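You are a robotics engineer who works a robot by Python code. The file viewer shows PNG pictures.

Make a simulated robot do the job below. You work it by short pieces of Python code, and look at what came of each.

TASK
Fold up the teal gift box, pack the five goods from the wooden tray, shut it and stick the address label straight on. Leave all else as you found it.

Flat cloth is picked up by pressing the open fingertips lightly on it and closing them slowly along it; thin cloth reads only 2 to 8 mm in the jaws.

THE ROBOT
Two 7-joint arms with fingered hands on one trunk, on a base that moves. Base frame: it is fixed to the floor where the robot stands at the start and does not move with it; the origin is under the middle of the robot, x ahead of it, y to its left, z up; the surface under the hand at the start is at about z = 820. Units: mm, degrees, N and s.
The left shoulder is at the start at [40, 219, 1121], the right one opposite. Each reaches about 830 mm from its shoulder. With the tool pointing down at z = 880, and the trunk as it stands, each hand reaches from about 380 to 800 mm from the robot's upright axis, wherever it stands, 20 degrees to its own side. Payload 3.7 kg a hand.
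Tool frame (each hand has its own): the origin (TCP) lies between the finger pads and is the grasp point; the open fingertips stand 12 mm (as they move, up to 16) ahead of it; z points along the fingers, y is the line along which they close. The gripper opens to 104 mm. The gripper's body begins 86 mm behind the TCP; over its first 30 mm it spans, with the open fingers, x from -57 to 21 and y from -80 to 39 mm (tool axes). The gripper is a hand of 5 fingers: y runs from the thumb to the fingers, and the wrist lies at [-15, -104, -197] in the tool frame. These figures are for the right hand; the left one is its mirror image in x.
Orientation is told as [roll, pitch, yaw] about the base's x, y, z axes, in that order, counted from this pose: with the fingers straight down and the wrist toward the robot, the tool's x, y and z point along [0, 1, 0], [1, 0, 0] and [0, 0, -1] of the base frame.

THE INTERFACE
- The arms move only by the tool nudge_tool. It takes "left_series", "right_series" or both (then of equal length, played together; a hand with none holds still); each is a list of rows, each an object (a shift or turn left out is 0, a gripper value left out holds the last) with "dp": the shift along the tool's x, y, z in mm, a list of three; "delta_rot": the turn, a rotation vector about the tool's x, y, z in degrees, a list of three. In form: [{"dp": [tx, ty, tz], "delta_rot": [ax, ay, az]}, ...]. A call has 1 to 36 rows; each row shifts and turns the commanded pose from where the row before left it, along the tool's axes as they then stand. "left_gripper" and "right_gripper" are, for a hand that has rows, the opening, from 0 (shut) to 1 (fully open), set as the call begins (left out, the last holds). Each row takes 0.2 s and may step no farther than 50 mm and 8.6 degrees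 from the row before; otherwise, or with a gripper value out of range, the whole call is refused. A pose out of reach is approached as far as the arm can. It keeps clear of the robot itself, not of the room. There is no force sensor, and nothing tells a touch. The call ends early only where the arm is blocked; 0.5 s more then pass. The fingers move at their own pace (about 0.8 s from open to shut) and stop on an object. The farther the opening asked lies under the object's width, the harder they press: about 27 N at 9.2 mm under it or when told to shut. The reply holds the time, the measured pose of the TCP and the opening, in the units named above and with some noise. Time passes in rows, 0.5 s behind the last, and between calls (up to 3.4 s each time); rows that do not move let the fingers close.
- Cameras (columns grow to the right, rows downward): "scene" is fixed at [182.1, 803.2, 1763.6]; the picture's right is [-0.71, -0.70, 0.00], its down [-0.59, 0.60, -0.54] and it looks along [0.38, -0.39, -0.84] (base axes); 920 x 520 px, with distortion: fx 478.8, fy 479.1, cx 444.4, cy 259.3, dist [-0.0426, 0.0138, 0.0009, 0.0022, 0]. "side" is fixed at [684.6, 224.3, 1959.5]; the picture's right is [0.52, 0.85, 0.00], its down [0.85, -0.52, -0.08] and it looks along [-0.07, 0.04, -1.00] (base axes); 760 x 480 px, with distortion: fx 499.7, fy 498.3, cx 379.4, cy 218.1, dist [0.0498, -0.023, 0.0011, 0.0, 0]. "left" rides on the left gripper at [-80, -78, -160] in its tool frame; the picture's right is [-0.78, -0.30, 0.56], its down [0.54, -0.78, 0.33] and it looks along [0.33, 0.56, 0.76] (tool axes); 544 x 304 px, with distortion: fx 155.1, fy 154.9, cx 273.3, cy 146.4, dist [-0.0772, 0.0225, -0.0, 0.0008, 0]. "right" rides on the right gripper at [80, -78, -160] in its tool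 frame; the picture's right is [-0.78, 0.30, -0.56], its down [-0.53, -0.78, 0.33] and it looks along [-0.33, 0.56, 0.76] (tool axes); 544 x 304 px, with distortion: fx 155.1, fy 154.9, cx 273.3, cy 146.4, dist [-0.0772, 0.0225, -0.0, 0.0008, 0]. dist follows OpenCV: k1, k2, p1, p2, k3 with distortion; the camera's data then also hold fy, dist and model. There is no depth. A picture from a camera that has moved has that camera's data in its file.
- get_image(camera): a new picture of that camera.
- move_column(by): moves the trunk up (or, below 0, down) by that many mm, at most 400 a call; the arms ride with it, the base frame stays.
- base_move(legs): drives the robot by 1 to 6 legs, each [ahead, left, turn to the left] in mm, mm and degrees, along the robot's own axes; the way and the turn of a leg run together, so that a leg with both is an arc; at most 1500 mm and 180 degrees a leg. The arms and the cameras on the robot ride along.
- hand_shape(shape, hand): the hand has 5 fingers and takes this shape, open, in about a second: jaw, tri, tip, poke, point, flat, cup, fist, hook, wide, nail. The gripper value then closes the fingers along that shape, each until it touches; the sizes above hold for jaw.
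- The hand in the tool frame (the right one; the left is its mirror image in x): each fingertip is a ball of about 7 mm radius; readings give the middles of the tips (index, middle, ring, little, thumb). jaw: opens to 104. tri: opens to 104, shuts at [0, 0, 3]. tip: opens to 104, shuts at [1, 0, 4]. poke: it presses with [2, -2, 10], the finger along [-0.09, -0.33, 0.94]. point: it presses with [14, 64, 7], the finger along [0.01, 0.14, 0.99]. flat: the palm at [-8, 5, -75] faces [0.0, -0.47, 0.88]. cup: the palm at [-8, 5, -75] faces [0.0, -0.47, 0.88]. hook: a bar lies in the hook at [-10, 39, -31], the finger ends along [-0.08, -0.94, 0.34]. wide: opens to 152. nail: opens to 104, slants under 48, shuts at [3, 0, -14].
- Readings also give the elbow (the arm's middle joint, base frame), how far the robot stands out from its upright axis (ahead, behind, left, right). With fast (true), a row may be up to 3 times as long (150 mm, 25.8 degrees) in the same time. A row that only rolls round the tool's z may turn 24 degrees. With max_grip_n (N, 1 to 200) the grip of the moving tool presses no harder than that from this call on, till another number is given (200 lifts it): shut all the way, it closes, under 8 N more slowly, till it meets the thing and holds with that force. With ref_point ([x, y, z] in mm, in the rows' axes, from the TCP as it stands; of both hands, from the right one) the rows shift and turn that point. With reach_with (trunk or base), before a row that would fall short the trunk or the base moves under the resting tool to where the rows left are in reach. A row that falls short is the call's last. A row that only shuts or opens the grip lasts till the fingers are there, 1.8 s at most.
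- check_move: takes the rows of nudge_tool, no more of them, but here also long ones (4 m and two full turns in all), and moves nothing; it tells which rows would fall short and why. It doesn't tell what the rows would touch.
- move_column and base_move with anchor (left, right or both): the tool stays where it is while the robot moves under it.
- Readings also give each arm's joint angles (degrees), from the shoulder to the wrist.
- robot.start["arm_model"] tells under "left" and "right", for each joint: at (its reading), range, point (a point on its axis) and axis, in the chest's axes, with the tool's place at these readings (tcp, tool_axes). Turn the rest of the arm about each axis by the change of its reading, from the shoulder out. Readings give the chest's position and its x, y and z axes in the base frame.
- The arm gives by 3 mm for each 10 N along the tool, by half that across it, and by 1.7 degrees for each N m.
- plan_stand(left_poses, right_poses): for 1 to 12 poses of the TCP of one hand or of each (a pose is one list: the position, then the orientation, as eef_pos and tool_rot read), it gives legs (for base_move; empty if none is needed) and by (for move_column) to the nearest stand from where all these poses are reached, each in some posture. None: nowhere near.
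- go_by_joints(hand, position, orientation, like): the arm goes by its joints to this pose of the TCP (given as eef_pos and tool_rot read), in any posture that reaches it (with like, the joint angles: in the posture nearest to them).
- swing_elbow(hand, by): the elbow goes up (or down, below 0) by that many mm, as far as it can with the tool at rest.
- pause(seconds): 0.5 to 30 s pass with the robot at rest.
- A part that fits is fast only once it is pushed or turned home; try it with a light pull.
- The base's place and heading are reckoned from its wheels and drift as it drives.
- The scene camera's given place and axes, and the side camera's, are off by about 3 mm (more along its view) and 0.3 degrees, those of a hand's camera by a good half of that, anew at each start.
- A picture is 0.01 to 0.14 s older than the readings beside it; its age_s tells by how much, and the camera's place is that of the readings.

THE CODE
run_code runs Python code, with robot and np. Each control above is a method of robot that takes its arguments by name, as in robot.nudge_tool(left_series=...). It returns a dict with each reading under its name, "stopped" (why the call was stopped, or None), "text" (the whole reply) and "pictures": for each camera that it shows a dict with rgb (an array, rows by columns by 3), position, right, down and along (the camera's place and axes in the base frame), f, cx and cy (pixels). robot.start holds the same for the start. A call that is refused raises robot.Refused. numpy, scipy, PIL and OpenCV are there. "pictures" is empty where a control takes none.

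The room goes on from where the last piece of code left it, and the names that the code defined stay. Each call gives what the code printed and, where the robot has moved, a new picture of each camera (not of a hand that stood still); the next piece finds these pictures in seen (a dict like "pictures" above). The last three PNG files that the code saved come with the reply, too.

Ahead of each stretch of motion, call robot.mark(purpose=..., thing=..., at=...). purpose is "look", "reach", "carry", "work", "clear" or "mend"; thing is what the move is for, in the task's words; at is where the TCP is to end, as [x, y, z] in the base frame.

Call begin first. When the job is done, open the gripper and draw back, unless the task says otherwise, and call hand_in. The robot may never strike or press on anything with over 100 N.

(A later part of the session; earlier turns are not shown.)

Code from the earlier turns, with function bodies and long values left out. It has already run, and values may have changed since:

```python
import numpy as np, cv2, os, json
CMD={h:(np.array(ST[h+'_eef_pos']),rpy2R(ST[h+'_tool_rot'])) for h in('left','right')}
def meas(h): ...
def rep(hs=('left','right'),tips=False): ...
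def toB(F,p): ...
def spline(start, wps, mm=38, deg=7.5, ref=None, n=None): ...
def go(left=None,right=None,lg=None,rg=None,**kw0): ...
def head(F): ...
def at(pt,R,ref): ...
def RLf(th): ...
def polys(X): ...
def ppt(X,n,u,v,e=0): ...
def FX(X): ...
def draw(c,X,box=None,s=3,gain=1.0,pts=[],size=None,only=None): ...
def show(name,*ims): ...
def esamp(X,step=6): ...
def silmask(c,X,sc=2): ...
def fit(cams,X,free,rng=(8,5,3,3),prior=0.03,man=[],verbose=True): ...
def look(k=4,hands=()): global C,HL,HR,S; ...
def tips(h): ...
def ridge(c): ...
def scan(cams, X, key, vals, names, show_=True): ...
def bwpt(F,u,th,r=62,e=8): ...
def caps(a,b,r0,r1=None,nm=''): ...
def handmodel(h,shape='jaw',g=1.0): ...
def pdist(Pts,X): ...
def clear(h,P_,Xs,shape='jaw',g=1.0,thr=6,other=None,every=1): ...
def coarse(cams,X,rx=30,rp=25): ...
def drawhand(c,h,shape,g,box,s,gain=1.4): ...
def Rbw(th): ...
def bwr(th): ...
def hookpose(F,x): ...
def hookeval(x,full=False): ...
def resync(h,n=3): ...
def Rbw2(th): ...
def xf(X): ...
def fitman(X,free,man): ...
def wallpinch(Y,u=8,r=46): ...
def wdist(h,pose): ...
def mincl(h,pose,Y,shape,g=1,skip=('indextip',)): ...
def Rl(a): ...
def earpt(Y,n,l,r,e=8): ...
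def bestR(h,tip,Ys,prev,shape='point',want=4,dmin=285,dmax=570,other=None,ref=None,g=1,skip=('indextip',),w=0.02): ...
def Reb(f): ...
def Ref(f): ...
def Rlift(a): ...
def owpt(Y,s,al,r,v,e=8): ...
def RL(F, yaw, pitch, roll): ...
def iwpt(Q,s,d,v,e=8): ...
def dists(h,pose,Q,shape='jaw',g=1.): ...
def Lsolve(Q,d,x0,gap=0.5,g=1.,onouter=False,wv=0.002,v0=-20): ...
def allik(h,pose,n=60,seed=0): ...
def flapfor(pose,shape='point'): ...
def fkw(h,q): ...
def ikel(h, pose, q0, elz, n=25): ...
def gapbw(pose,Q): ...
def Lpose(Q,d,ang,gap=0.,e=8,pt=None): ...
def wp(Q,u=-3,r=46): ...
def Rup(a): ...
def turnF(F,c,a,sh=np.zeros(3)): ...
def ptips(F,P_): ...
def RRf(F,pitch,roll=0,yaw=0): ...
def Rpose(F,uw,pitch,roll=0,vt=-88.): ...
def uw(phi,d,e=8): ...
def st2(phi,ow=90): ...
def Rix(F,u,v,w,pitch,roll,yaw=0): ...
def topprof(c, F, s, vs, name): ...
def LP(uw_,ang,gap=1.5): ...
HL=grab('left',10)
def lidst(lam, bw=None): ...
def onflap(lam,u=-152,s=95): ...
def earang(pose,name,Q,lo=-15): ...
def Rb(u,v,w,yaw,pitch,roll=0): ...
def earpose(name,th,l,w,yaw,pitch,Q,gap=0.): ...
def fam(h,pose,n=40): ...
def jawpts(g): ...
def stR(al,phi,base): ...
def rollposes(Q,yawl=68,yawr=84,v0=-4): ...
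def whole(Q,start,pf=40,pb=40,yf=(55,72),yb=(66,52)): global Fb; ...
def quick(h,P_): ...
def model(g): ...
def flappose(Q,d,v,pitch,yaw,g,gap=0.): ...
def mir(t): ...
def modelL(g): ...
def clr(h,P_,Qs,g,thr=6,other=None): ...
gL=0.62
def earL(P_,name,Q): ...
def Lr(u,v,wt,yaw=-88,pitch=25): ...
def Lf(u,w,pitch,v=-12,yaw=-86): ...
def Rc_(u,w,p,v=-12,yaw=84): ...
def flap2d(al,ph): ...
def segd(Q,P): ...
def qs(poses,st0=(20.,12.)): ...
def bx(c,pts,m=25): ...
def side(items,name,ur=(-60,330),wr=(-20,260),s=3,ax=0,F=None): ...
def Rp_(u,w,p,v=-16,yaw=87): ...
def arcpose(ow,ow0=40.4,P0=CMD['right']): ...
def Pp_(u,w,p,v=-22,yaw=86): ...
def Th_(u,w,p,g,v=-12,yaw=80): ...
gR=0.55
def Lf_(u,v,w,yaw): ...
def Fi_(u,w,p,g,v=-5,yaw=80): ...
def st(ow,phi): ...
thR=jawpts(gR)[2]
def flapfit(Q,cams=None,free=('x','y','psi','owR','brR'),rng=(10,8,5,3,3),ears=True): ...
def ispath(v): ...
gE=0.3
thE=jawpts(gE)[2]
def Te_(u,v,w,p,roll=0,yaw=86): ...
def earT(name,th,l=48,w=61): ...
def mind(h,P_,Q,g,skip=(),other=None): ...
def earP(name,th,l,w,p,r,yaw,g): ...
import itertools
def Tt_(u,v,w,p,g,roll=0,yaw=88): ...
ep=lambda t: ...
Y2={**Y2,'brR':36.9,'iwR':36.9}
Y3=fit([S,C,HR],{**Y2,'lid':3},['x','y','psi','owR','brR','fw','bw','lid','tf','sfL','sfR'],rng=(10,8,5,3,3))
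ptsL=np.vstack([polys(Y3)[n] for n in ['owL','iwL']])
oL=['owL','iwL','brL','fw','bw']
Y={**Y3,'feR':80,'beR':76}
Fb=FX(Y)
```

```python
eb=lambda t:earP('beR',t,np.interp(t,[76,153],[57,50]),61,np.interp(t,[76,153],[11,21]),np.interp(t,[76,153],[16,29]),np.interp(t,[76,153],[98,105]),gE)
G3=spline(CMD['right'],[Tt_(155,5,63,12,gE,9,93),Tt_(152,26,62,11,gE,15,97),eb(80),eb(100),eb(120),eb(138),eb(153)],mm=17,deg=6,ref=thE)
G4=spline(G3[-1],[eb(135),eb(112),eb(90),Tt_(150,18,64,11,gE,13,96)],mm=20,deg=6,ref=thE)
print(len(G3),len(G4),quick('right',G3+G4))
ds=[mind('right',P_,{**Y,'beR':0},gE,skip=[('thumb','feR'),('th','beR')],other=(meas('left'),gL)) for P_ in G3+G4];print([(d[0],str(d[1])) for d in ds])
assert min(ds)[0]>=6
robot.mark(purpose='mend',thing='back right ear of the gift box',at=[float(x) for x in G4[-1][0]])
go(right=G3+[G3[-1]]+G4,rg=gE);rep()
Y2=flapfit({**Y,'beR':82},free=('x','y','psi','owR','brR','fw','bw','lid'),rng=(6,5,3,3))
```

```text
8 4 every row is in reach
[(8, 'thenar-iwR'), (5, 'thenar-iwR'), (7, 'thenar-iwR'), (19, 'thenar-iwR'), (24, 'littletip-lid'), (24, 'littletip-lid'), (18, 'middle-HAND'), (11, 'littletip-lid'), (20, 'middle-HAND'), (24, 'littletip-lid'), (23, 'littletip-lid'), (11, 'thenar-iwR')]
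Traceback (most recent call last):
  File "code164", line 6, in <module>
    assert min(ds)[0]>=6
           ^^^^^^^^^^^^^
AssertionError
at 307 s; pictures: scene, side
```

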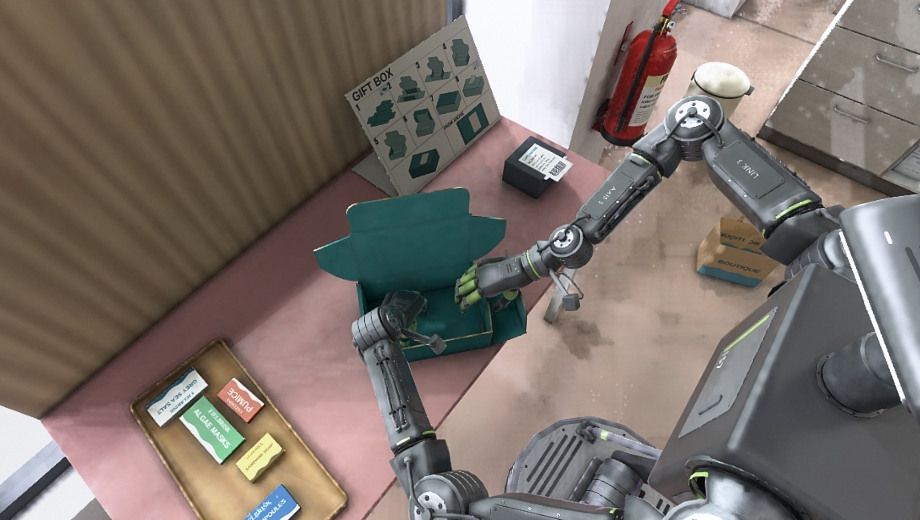

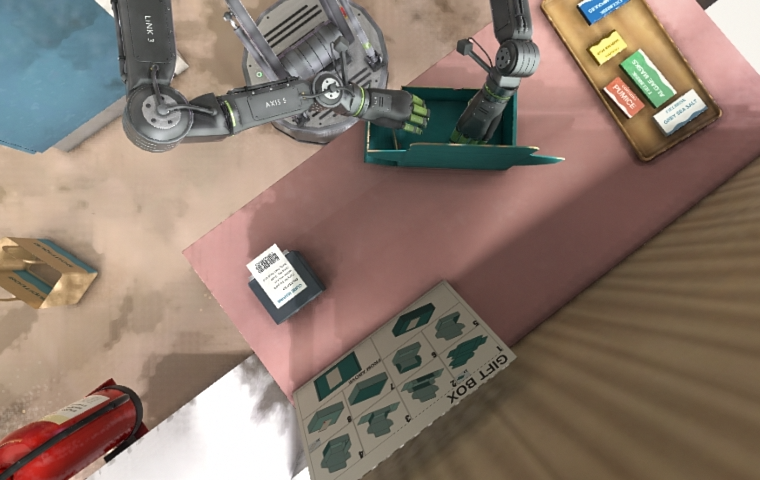

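```python
G3=spline(CMD['right'],[Tt_(154,4,63,8,gE,9,93),Tt_(151,25,62,7,gE,15,97),eb(84),eb(102),eb(120),eb(138),eb(154)],mm=17,deg=6,ref=thE)
G4=spline(G3[-1],[eb(135),eb(112),eb(90),Tt_(148,18,64,10,gE,13,96)],mm=20,deg=6,ref=thE)
print(len(G3),len(G4),quick('right',G3+G4))
ds=[mind('right',P_,{**Y,'beR':0},gE,skip=[('thumb','feR'),('th','beR')],other=(meas('left'),gL)) for P_ in G3+G4];print([d[0] for d in ds])
assert min(ds)[0]>=7
robot.mark(purpose='mend',thing='back right ear of the gift box',at=[float(x) for x in G4[-1][0]])
go(right=G3+[G3[-1]]+G4,rg=gE);rep()
Y2=flapfit({**Y,'beR':82},free=('x','y','psi','owR','brR','fw','bw','lid'),rng=(6,5,3,3))
```

```text
9 4 every row is in reach
[12, 10, 10, 14, 21, 24, 24, 17, 10, 20, 24, 23, 14]
t 309.9 stopped None
left [531.8 545.1 834.2] [0.3, -0.5, -63.4] err [ 4.2 -2.7  9.7] [-0.3 -0.5  0.2] w 63.7 q [ 55  24 -56  64  79 -62 -45]
right [464.6 409.4 889.5] [-13.2, -8.6, 64.2] err [-2.1  1.1 -0.1] [ 0.1 -0.2  0.2] w 31.6 q [ 100   29 -130  107   23  -25   68]
{'x': (525.5, 0.1), 'y': (520.4, 0.1), 'psi': (-34.1, 0.0), 'owR': (25.7, 0.1), 'brR': (35.7, 0.2), 'fw': (88.2, 0.1), 'bw': (87.2, 0.2), 'lid': (-1.0, 0.3)} n [266, 228, 228] med 0.27 table [156.9 105.1]
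feR 78.0 per cam [np.float64(121.0), np.float64(78.0), np.float64(72.0), np.float64(79.0)]
beR 76.0 per cam [np.float64(80.0), np.float64(74.0), np.float64(75.0), np.float64(122.0)]
[array([103.,   3.,  68.]), array([103.,  20.,  72.]), array([101.,  34.,  79.]), array([98., 47., 95.]), array([149.,  16.,  63.])] tip [190.   0. 121.]
at 310 s; pictures: scene, right, side, a.png, b.png
```

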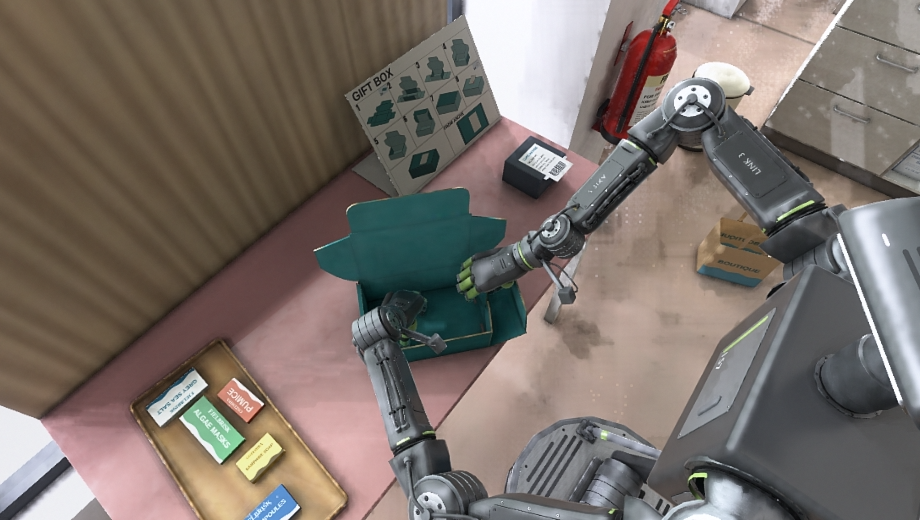

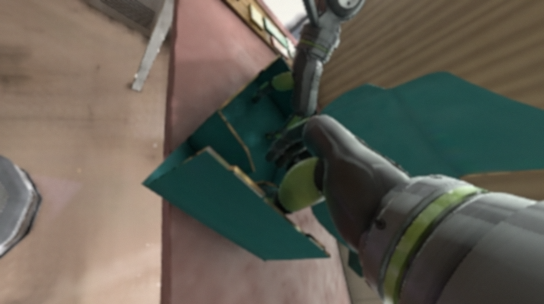

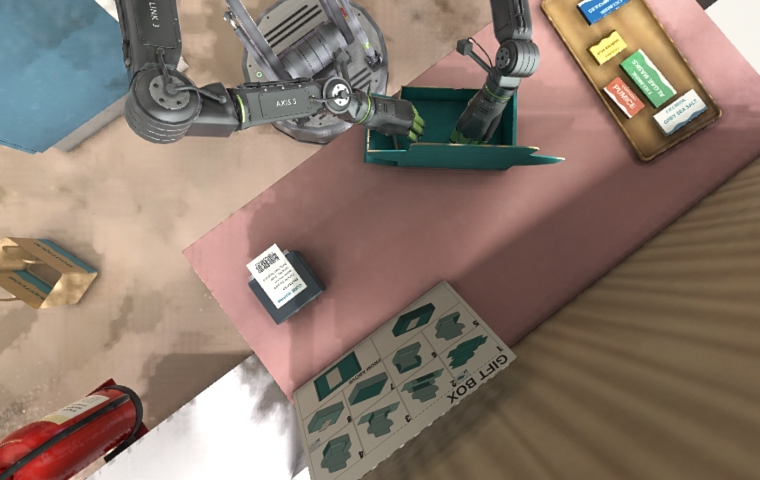

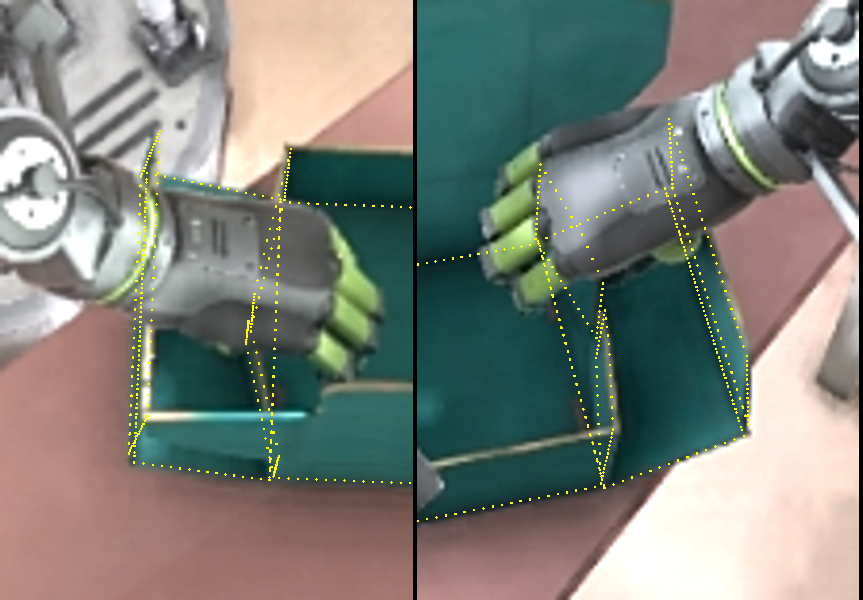

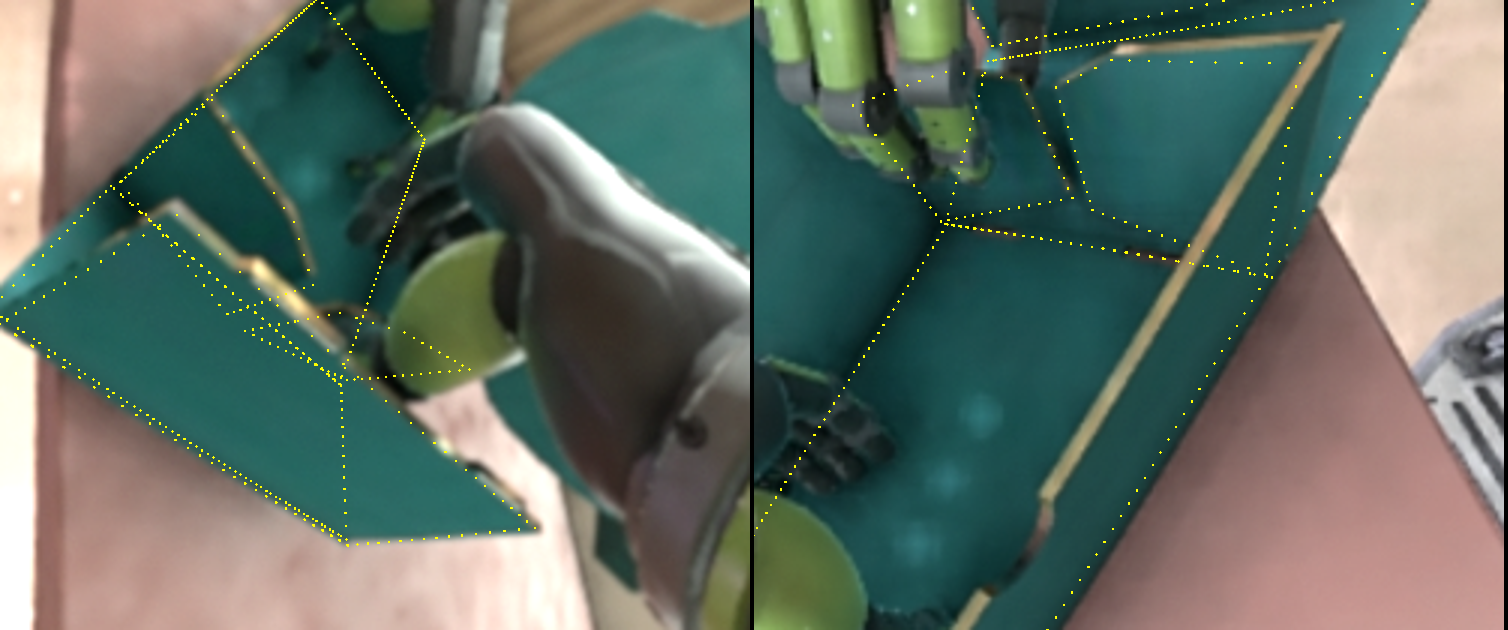

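```python
Y={**Y2,'feR':78,'beR':76};Fb=FX(Y);hb=head(Fb);U_,V_=Fb[1],Fb[2]
from scipy.optimize import differential_evolution as DE
def mindf(h,P_,Q,g,skip=(),other=None,cache={}):
    if (h,g) not in cache:cache[(h,g)]=(modelL if h=='left' else model)(g)
    A,nm=cache[(h,g)];W=P_[0]+A[:,:3]@P_[1].T;D=pdist(W,Q)
    if other:
        h2='right' if h=='left' else 'left'
        if (h2,other[1]) not in cache:cache[(h2,other[1])]=(model if h=='left' else modelL)(other[1])
        A2,_=cache[(h2,other[1])];P2=other[0];W2=P2[0]+A2[:,:3]@P2[1].T;D['HAND']=(np.linalg.norm(W[:,None]-W2,axis=2)-A2[:,3]).min(1)
    best=(99.,'')
    for n,d in D.items():
        d=d-A[:,3]
        for part,pan in skip:
            if pan==n or pan=='*':d=np.where(np.char.startswith(nm,part),99,d)
        k=d.argmin()
        if d[k]<best[0]:best=(float(d[k]),str(nm[k])+'-'+n)
    return best
for name,th,bnd in(('beR',167,[(42,64),(58,66),(8,34),(20,45),(90,125)]),('feR',167,[(42,64),(56,66),(8,34),(-20,5),(70,100)])):
    f=lambda x:mindf('right',earP(name,th,*x,gE),{**Y,name:th},gE,skip=[('thumb',name),('thumb',name[0]+'w')],other=(meas('left'),gL))
    r=DE(lambda x:-f(x)[0],bnd,maxiter=14,popsize=8,seed=1,polish=False);print(name,np.round(r.x),f(r.x))
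    clr('right',[earP(name,th,*r.x,gE)],{**Y,name:th},gE,thr=16,other=([meas('left')],gL))
```

```text
beR [ 45.  59.  31.  45. 114.] (14.610709153419236, 'middletip-beR')
r 0 thumb-bw 8; thumb-lid 15; thumbtip-beR -2; middle-HAND 9
feR [ 51.  66.  19. -20.  72.] (16.1203745499833, 'indextip-feR')
r 0 thumb-fw 8; thumb-feR -3; ring-HAND 9
at 310 s; pictures: none, as the robot has not moved
```

```python
I=lambda t,a,b,t0=78,t1=167:np.interp(t,[t0,t1],[a,b])
eb=lambda t:earP('beR',t,I(t,60,45),I(t,63,61),np.interp(t,[78,130,167],[10,18,28]),np.interp(t,[78,130,167],[15,26,42]),I(t,97,113),gE)
ef=lambda t:earP('feR',t,I(t,58,50),62,I(t,10,20),I(t,0,-9),I(t,90,80),gE)
G5=spline(CMD['right'],[eb(92),eb(112),eb(132),eb(150),eb(167)],mm=19,deg=6,ref=thE)
G6=spline(G5[-1],[eb(150),eb(130),eb(108),eb(88),Tt_(143,0,63,9,gE,7,93),ef(86),ef(108),ef(130),ef(150),ef(167)],mm=20,deg=6.5,ref=thE)
G7=spline(G6[-1],[ef(148),ef(126),ef(104),ef(86),Tt_(142,-22,70,10,gE,0,89)],mm=20,deg=6,ref=thE)
print(len(G5),len(G6),len(G7),quick('right',G5+G6+G7))
ds=[mindf('right',P_,{**Y,'beR':0,'feR':0},gE,skip=[('thumb','fw'),('thumb','bw')],other=(meas('left'),gL)) for P_ in G5+G6+G7];print([(round(d[0]),d[1]) for d in ds if d[0]<14])
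for nm_,e in(('beR',eb),('feR',ef)):print([round(mindf('right',e(t),{**Y,'feR':83,'beR':83,nm_:t},gE,skip=[('thumb',nm_),('thumb',nm_[0]+'w')],other=(meas('left'),gL))[0]) for t in(90,110,130,150,167)])
```

```text
6 12 5 every row is in reach
[(13, 'cam-iwR'), (13, 'cam-iwR'), (13, 'cam-iwR'), (12, 'thenar-fw')]
[20, 20, 13, 10, 13]
[19, 18, 16, 13, 10]
at 310 s; pictures: scene, side
```

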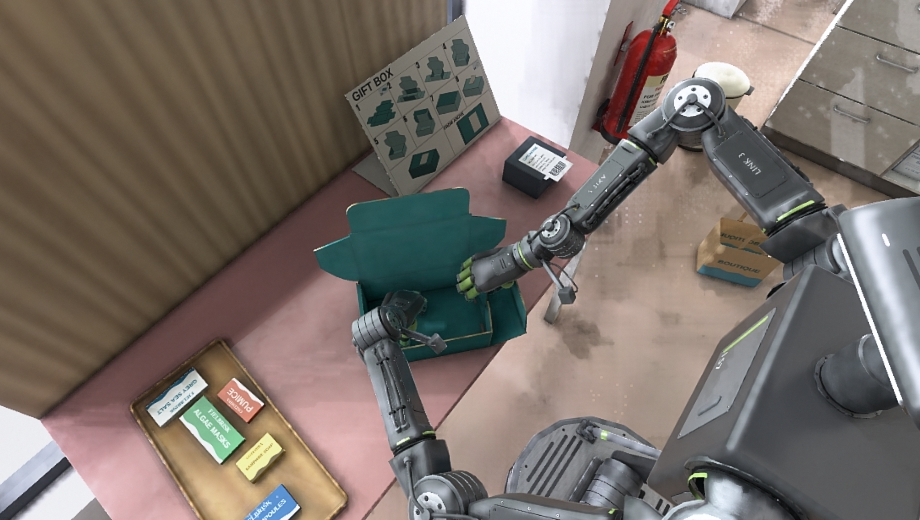

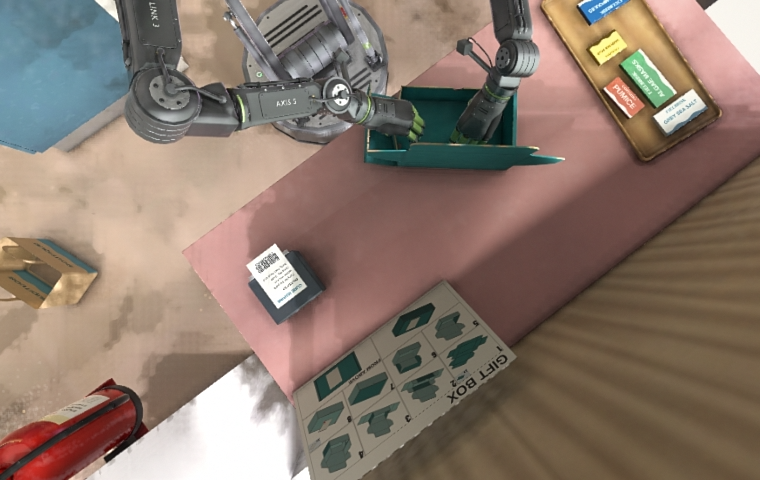

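```python
robot.mark(purpose='mend',thing='right ears of the gift box',at=[float(x) for x in G7[-1][0]])
go(right=G5);look(3,('right',));print(np.round(toB(Fb,tips('right')[4])),np.round(toB(Fb,G5[-1][0]+G5[-1][1]@thE)));scan([S,C,HR],Y,'beR',np.arange(130,180,1.),['beR'])
im1=draw(C,{**Y,'beR':165},box=[420,240,560,360],s=5,only=['beR'],gain=1.4)
go(right=G6);look(3,('right',));print(np.round(toB(Fb,tips('right')[4])),np.round(toB(Fb,G6[-1][0]+G6[-1][1]@thE)))
im2=draw(HR,{**Y,'feR':165},box=[160,90,340,250],s=3.75,only=['feR'],gain=1.4);show('c.png',im1,im2)
go(right=G7);rep()
Y2=flapfit({**Y,'beR':84,'feR':84},free=('x','y','psi','owR','brR','fw','bw','lid'),rng=(6,5,3,3))
```

```text
[79. 62. 61.] [80. 65. 61.]
beR 141.0 per cam [np.float64(141.0), np.float64(148.0), np.float64(136.0)]
[ 77. -64.  62.] [ 76. -63.  62.]
t 316.1 stopped None
left [531.6 544.6 834.5] [0.3, -0.4, -63.5] err [ 4.  -3.2 10. ] [-0.2 -0.4  0.1] w 66.5 q [ 55  23 -56  64  79 -62 -46]
right [439.1 433.3 897.5] [0.2, -10.6, 55.0] err [-1.5 -0.2  1.2] [ 0.6 -0.2  0.1] w 32.2 q [  97   30 -125  108   28  -24   75]
{'x': (525.9, 0.1), 'y': (520.3, 0.1), 'psi': (-34.2, 0.0), 'owR': (26.8, 0.1), 'brR': (35.0, 0.2), 'fw': (87.7, 0.2), 'bw': (87.9, 0.2), 'lid': (-1.9, 0.2)} n [274, 231, 222] med 0.32 table [157.3 104.9]
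feR 82.0 per cam [np.float64(103.0), np.float64(72.0), np.float64(91.0), np.float64(83.0)]
beR 87.0 per cam [np.float64(87.0), np.float64(113.0), np.float64(93.0), np.float64(89.0)]
[array([ 97., -29.,  78.]), array([ 99., -12.,  78.]), array([98.,  4., 81.]), array([98., 20., 95.]), array([144., -23.,  70.])] tip [188.  -0. 122.]
at 316 s; pictures: scene, right, side, c.png, a.png, b.png
```

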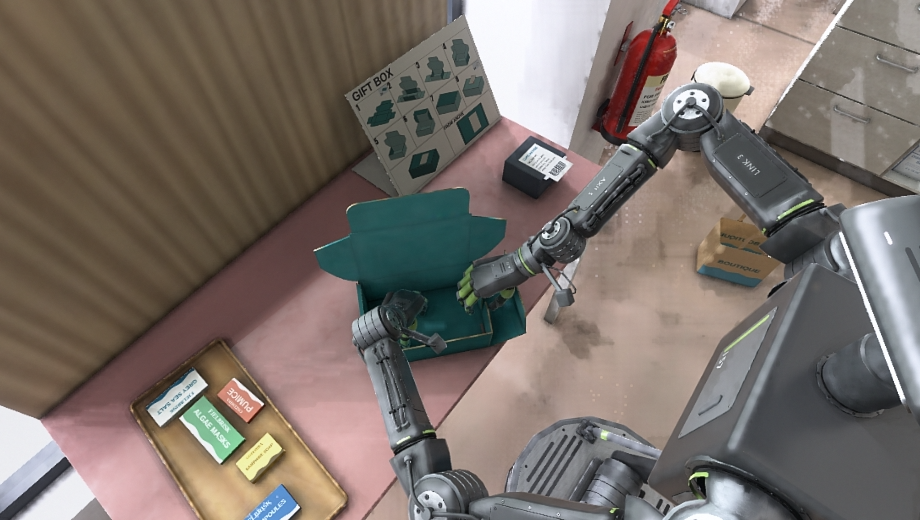

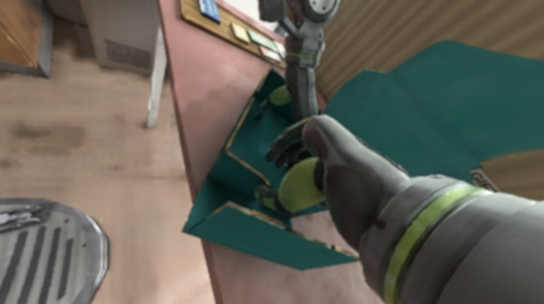

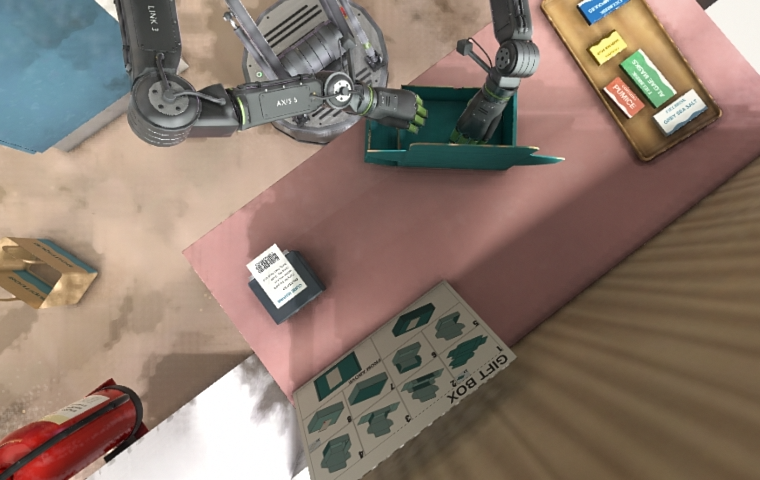

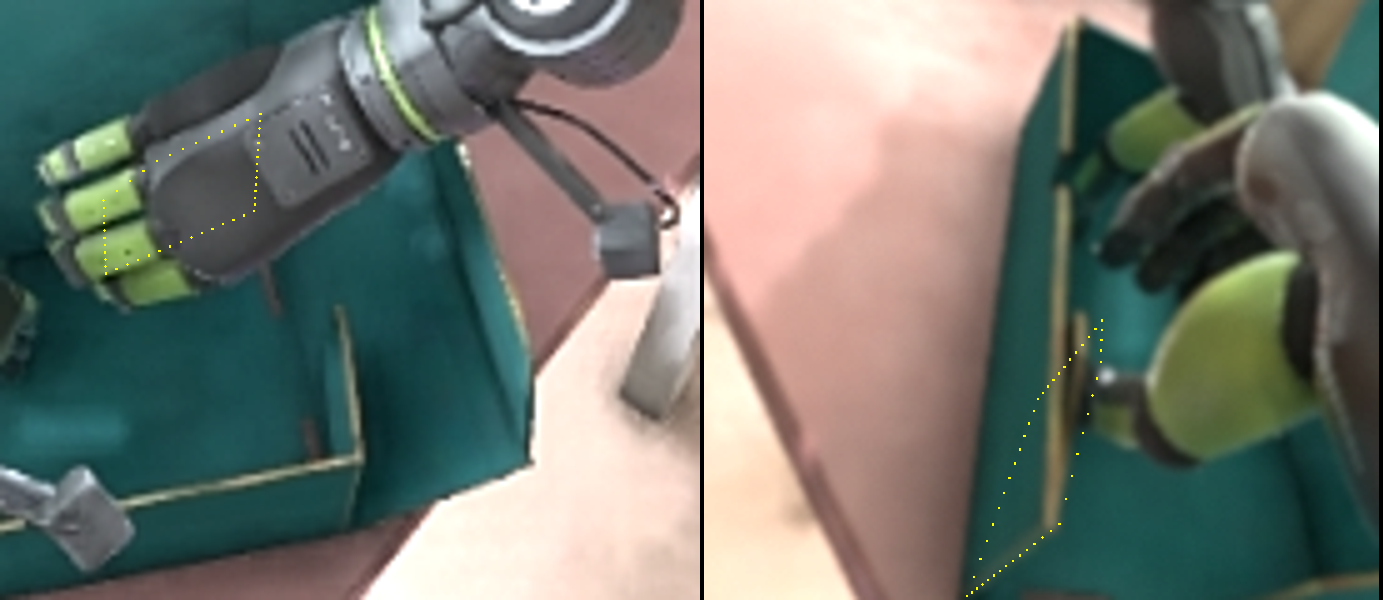

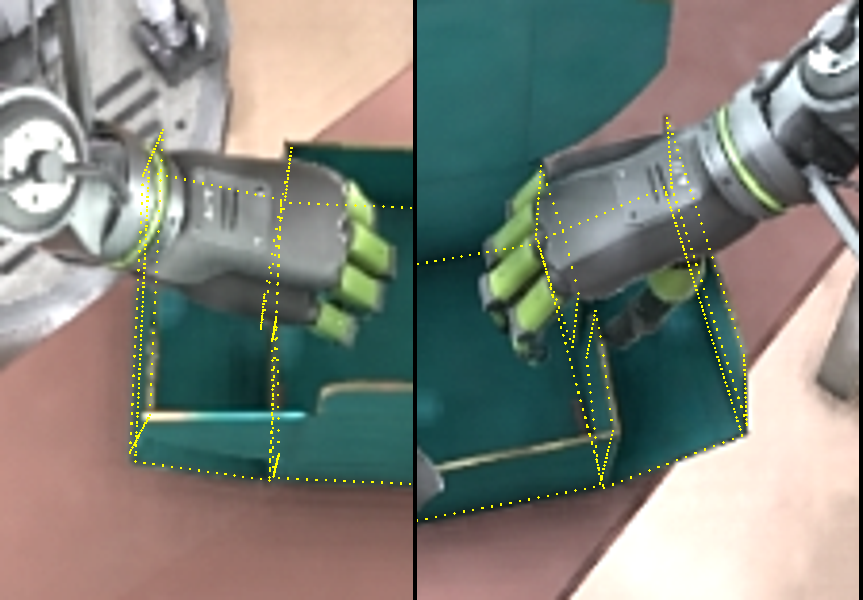

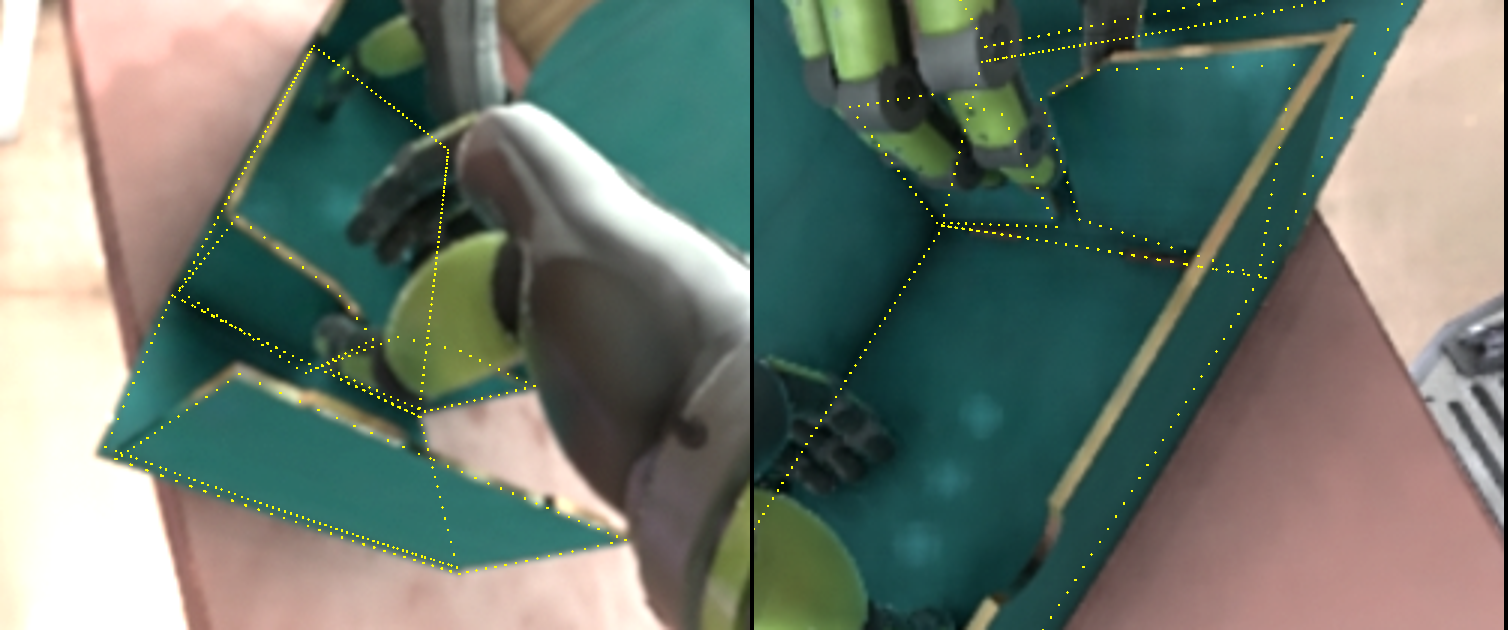

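```python
Y={**Y2,'feR':84,'beR':86};Fb=FX(Y);hb=head(Fb);U_,V_=Fb[1],Fb[2]
O1=spline(CMD['right'],[Tt_(140,-20,112,12,gE),Tt_(160,-16,156,26,gR,0,86),Tt_(215,-12,156,44,gR,0,82),Tt_(262,-9,105,58,gR,0,79),Tt_(262,-8,48,65,gR,0,78),Tt_(247,-8,22,66,gR,0,78)],mm=30,deg=7.5,ref=thR)
gs=[.3,.45,.55]
ds=[mindf('right',P_,Y,gs[min(i,2)],other=(meas('left'),gL)) for i,P_ in enumerate(O1)];print([(round(d[0]),d[1]) for d in ds])
O2=spline(O1[-1],[Tt_(219,-8,24,66,gR,0,78),Tt_(198,-8,28,66,gR,0,78),Tt_(181,-8,35,65,gR,0,79),Tt_(172.5,-8,45,57,gR,0,81),Tt_(162.5,-8,54,47,gR,0,83),Tt_(148.2,-8,61,35,gR,0,85),Tt_(132.8,-8,64,24,gR,0,86)],mm=15,deg=5,ref=thR)
print(len(O1),len(O2),quick('right',O1+O2))
side([('box',Y,'teal'),('right',O1[-1],gR,'pink'),('box',st(40,100),'green',['owR','brR','iwR']),('right',Tt_(181,-8,35,65,gR,0,79),gR,'green'),('box',st(90,92),'orange',['owR','brR','iwR']),('right',O2[-1],gR,'orange'),('left',meas('left'),gL,'blue')],'a.png',ur=(-140,330),s=2.5)
```

```text
[(17, 'thumbtip-feR'), (26, 'thumb-iwR'), (32, 'thumb-iwR'), (34, 'thumb-iwR'), (26, 'thumbtip-iwR'), (30, 'thumbtip-iwR'), (42, 'thumbtip-iwR'), (55, 'thumbtip-iwR'), (47, 'indextip-iwR'), (33, 'indextip-iwR'), (31, 'index-iwR'), (14, 'index-iwR')]
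12 13 every row is in reach
at 316 s; pictures: scene, side, a.png
```

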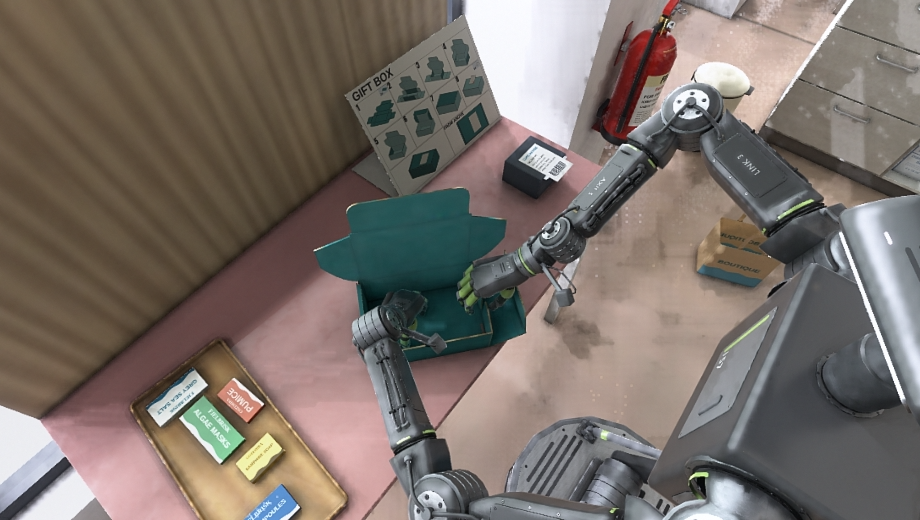

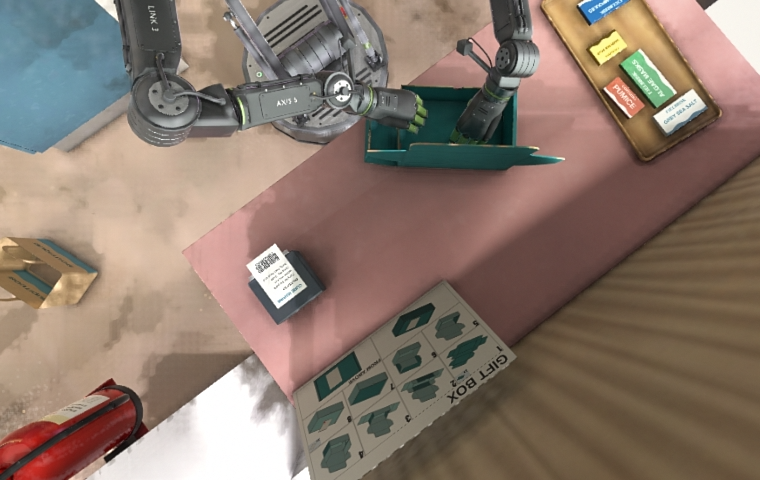

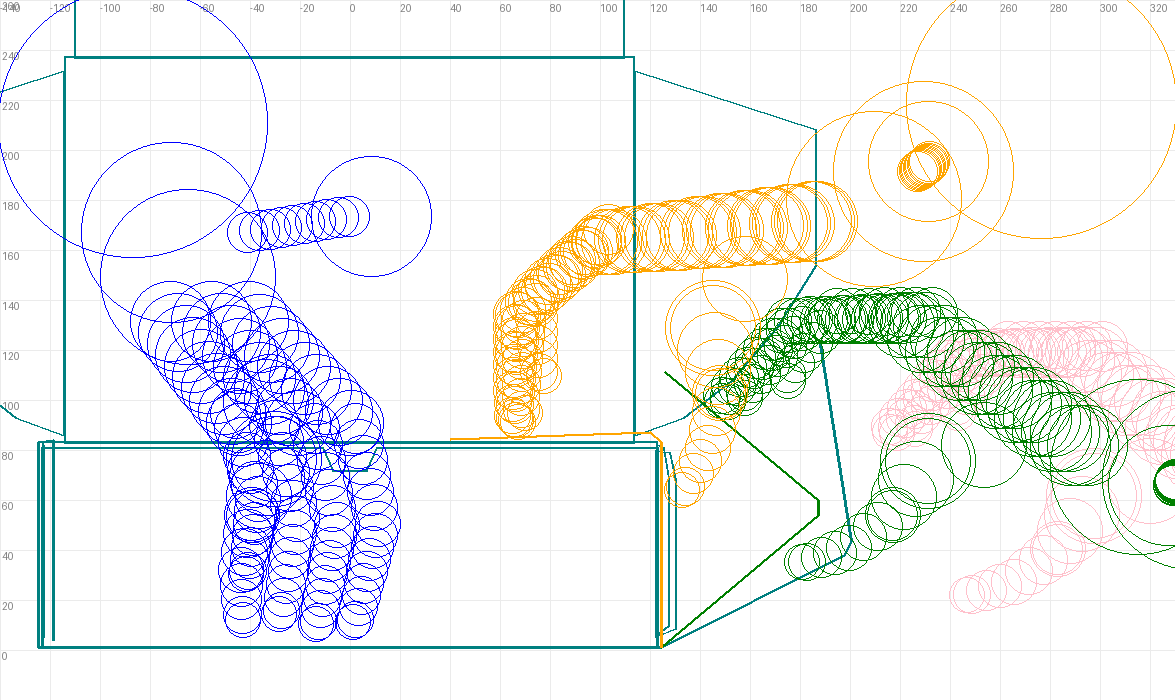

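```python
O1=spline(CMD['right'],[Tt_(140,-20,112,12,gE),Tt_(160,-16,156,26,gR,0,86),Tt_(215,-12,156,44,gR,0,82),Tt_(260,-9,105,58,gR,0,79),Tt_(262,-8,46,65,gR,0,78),Tt_(245,-8,19,66,gR,0,78)],mm=30,deg=7.5,ref=thR)
O2=spline(O1[-1],[Tt_(219,-8,17,66,gR,0,78),Tt_(197,-8,19,66,gR,0,78),Tt_(184,-8,28,65,gR,0,79),Tt_(176,-8,41,60,gR,0,80),Tt_(171,-8,47,56,gR,0,81)],mm=15,deg=5,ref=thR)
print(len(O1),len(O2),quick('right',O1+O2));print(min(mindf('right',P_,{**Y,'owR':90,'brR':0,'iwR':0},gR) for P_ in O2))
robot.mark(purpose='work',thing='right side wall of the gift box',at=[float(x) for x in O2[-1][0]])
go(right=O1+O2,rg=gR);rep()
Y2=flapfit({**Y,'owR':52,'brR':50,'iwR':50},free=('x','y','psi','owR','brR','fw','bw'),rng=(8,5,3,3))
```

```text
12 7 every row is in reach
(-3.8336257956856192, 'index-iwR')
t 320.4 stopped None
left [531.6 544.7 834. ] [0.3, -0.5, -63.5] err [ 4.  -3.1  9.5] [-0.3 -0.5  0.1] w 63.8 q [ 55  23 -56  63  79 -62 -46]
right [433.8 395.9 898. ] [-0.3, -56.2, 47.2] err [-1.8 -0.8 -0.2] [ 0.  -0.3  0.2] w 57.0 q [ 39  49 -84 108 -85 -33 135]
{'x': (525.4, 0.1), 'y': (520.3, 0.1), 'psi': (-34.0, 0.0), 'owR': (56.1, 0.2), 'brR': (45.7, 1.1), 'fw': (87.3, 0.2), 'bw': (87.8, 0.0)} n [257, 258, 150] med 0.28 table [156.8 105. ]
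feR 90.0 per cam [np.float64(88.0), np.float64(101.0), np.float64(92.0), np.float64(100.0)]
beR 117.0 per cam [np.float64(117.0), np.float64(101.0), np.float64(83.0), np.float64(124.0)]
[array([131.,  -9., 104.]), array([133.,   8., 105.]), array([139.,  23., 108.]), array([150.,  37., 116.]), array([173.,  -8.,  45.])] tip [ 98.   0. 113.]
at 320 s; pictures: scene, right, side, a.png, b.png
```

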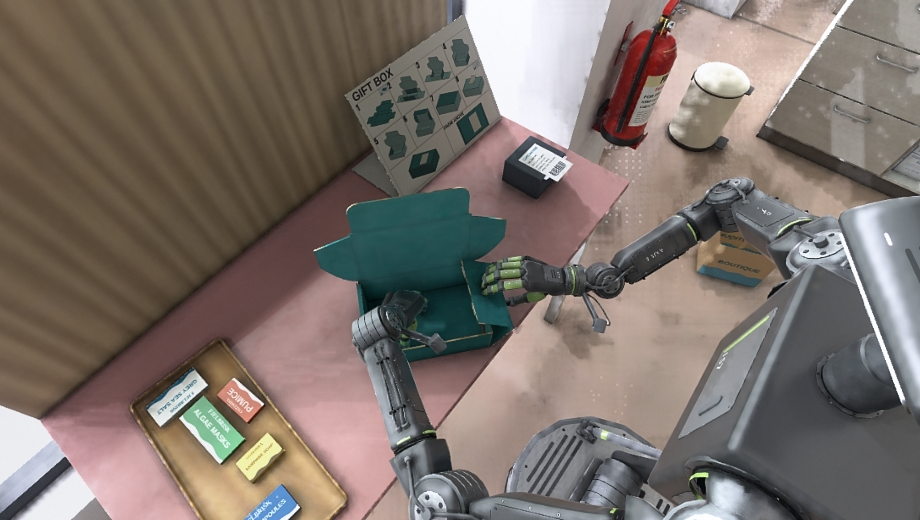

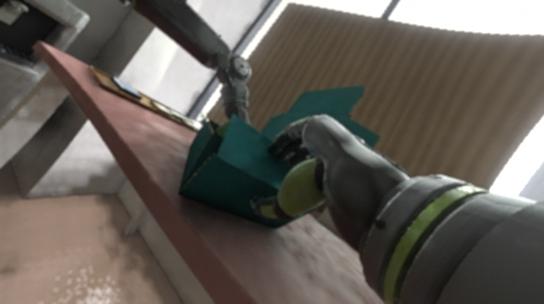

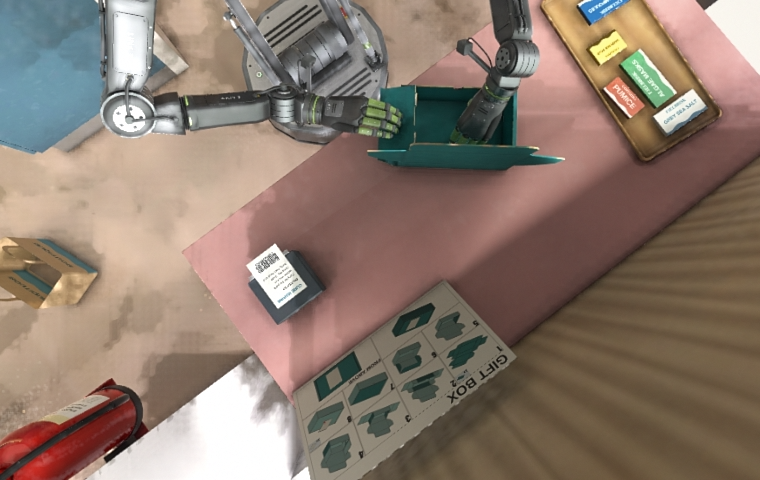

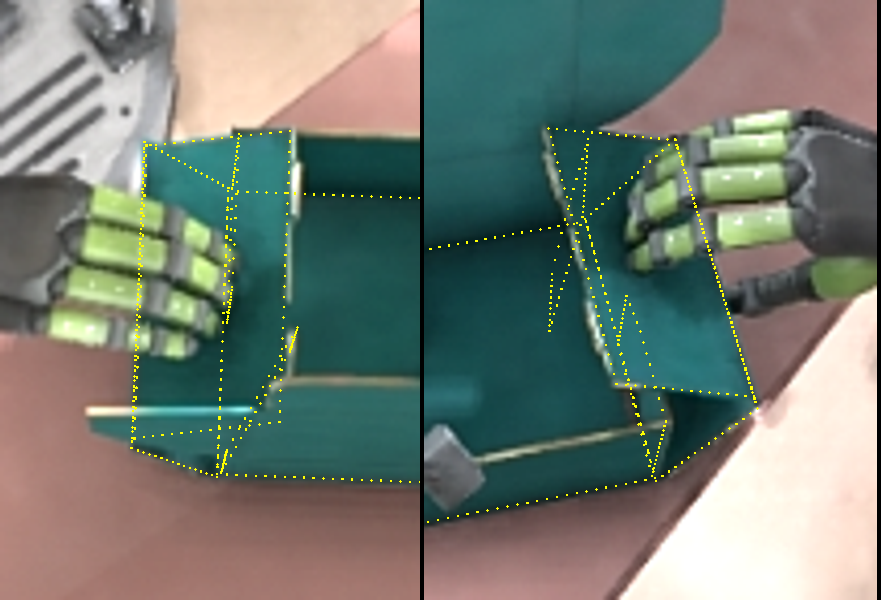

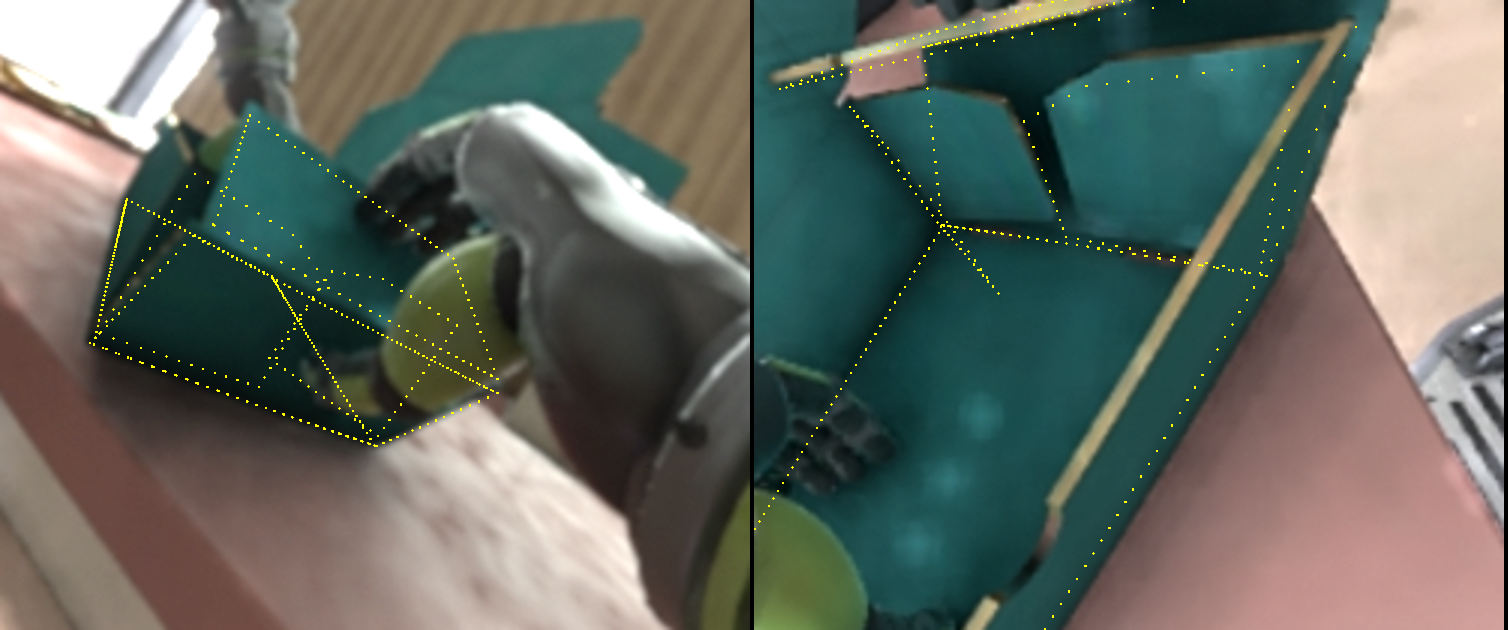

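```python
Y={**Y2,'feR':88,'beR':88};Fb=FX(Y);hb=head(Fb);U_,V_=Fb[1],Fb[2]
O3=spline(CMD['right'],[Tt_(161,-8,55,46,gR,0,83),Tt_(147,-8,61,35,gR,0,85),Tt_(133.5,-8,63,25,gR,0,87),Tt_(132.3,-8,52,14,gR,0,88)],mm=14,deg=5,ref=thR)
print(len(O3),quick('right',O3));clr('right',O3[-1:],st(90,115),gR,thr=12,other=([meas('left')],gL))
robot.mark(purpose='work',thing='right side wall of the gift box',at=[float(x) for x in O3[-1][0]])
go(right=O3);rep()
Y2=flapfit({**st(89,112)},free=('x','y','psi','owR','fw','bw'),rng=(5,3,3),ears=False)
scan([S,C,HL],Y2,'iwR',np.arange(30,100,1.),['iwR'])
```

```text
9 every row is in reach
r 0 thumbtip-feR 2; thumbtip-beR 8; thumbtip-owR -0; thumb-brR 6; middletip-iwR -1
t 322.7 stopped None
left [531.5 545.2 834.1] [0.3, -0.1, -63.5] err [ 3.9 -2.6  9.6] [ 0.  -0.3  0.1] w 65.3 q [ 55  23 -56  64  79 -62 -45]
right [462.9 442.  885.6] [-0.4, -14.0, 54.1] err [-2.1 -1.1  2.6] [-0.2 -0.3  0. ] w 57.9 q [  96   27 -128  103   14  -22   88]
{'x': (525.4, 0.1), 'y': (518.4, 0.1), 'psi': (-33.9, 0.0), 'owR': (89.0, 0.2), 'fw': (86.8, 0.1), 'bw': (88.0, 0.0)} n [293, 232, 234] med 0.37 table [156.6 103.1]
[array([ 63., -14.,  70.]), array([63.,  4., 71.]), array([64., 19., 75.]), array([66., 34., 86.]), array([135., -10.,  53.])] tip [46. -0. 58.]
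iwR 73.0 per cam [np.float64(57.0), np.float64(74.0), np.float64(94.0)]
at 323 s; pictures: scene, right, side, a.png, b.png
```

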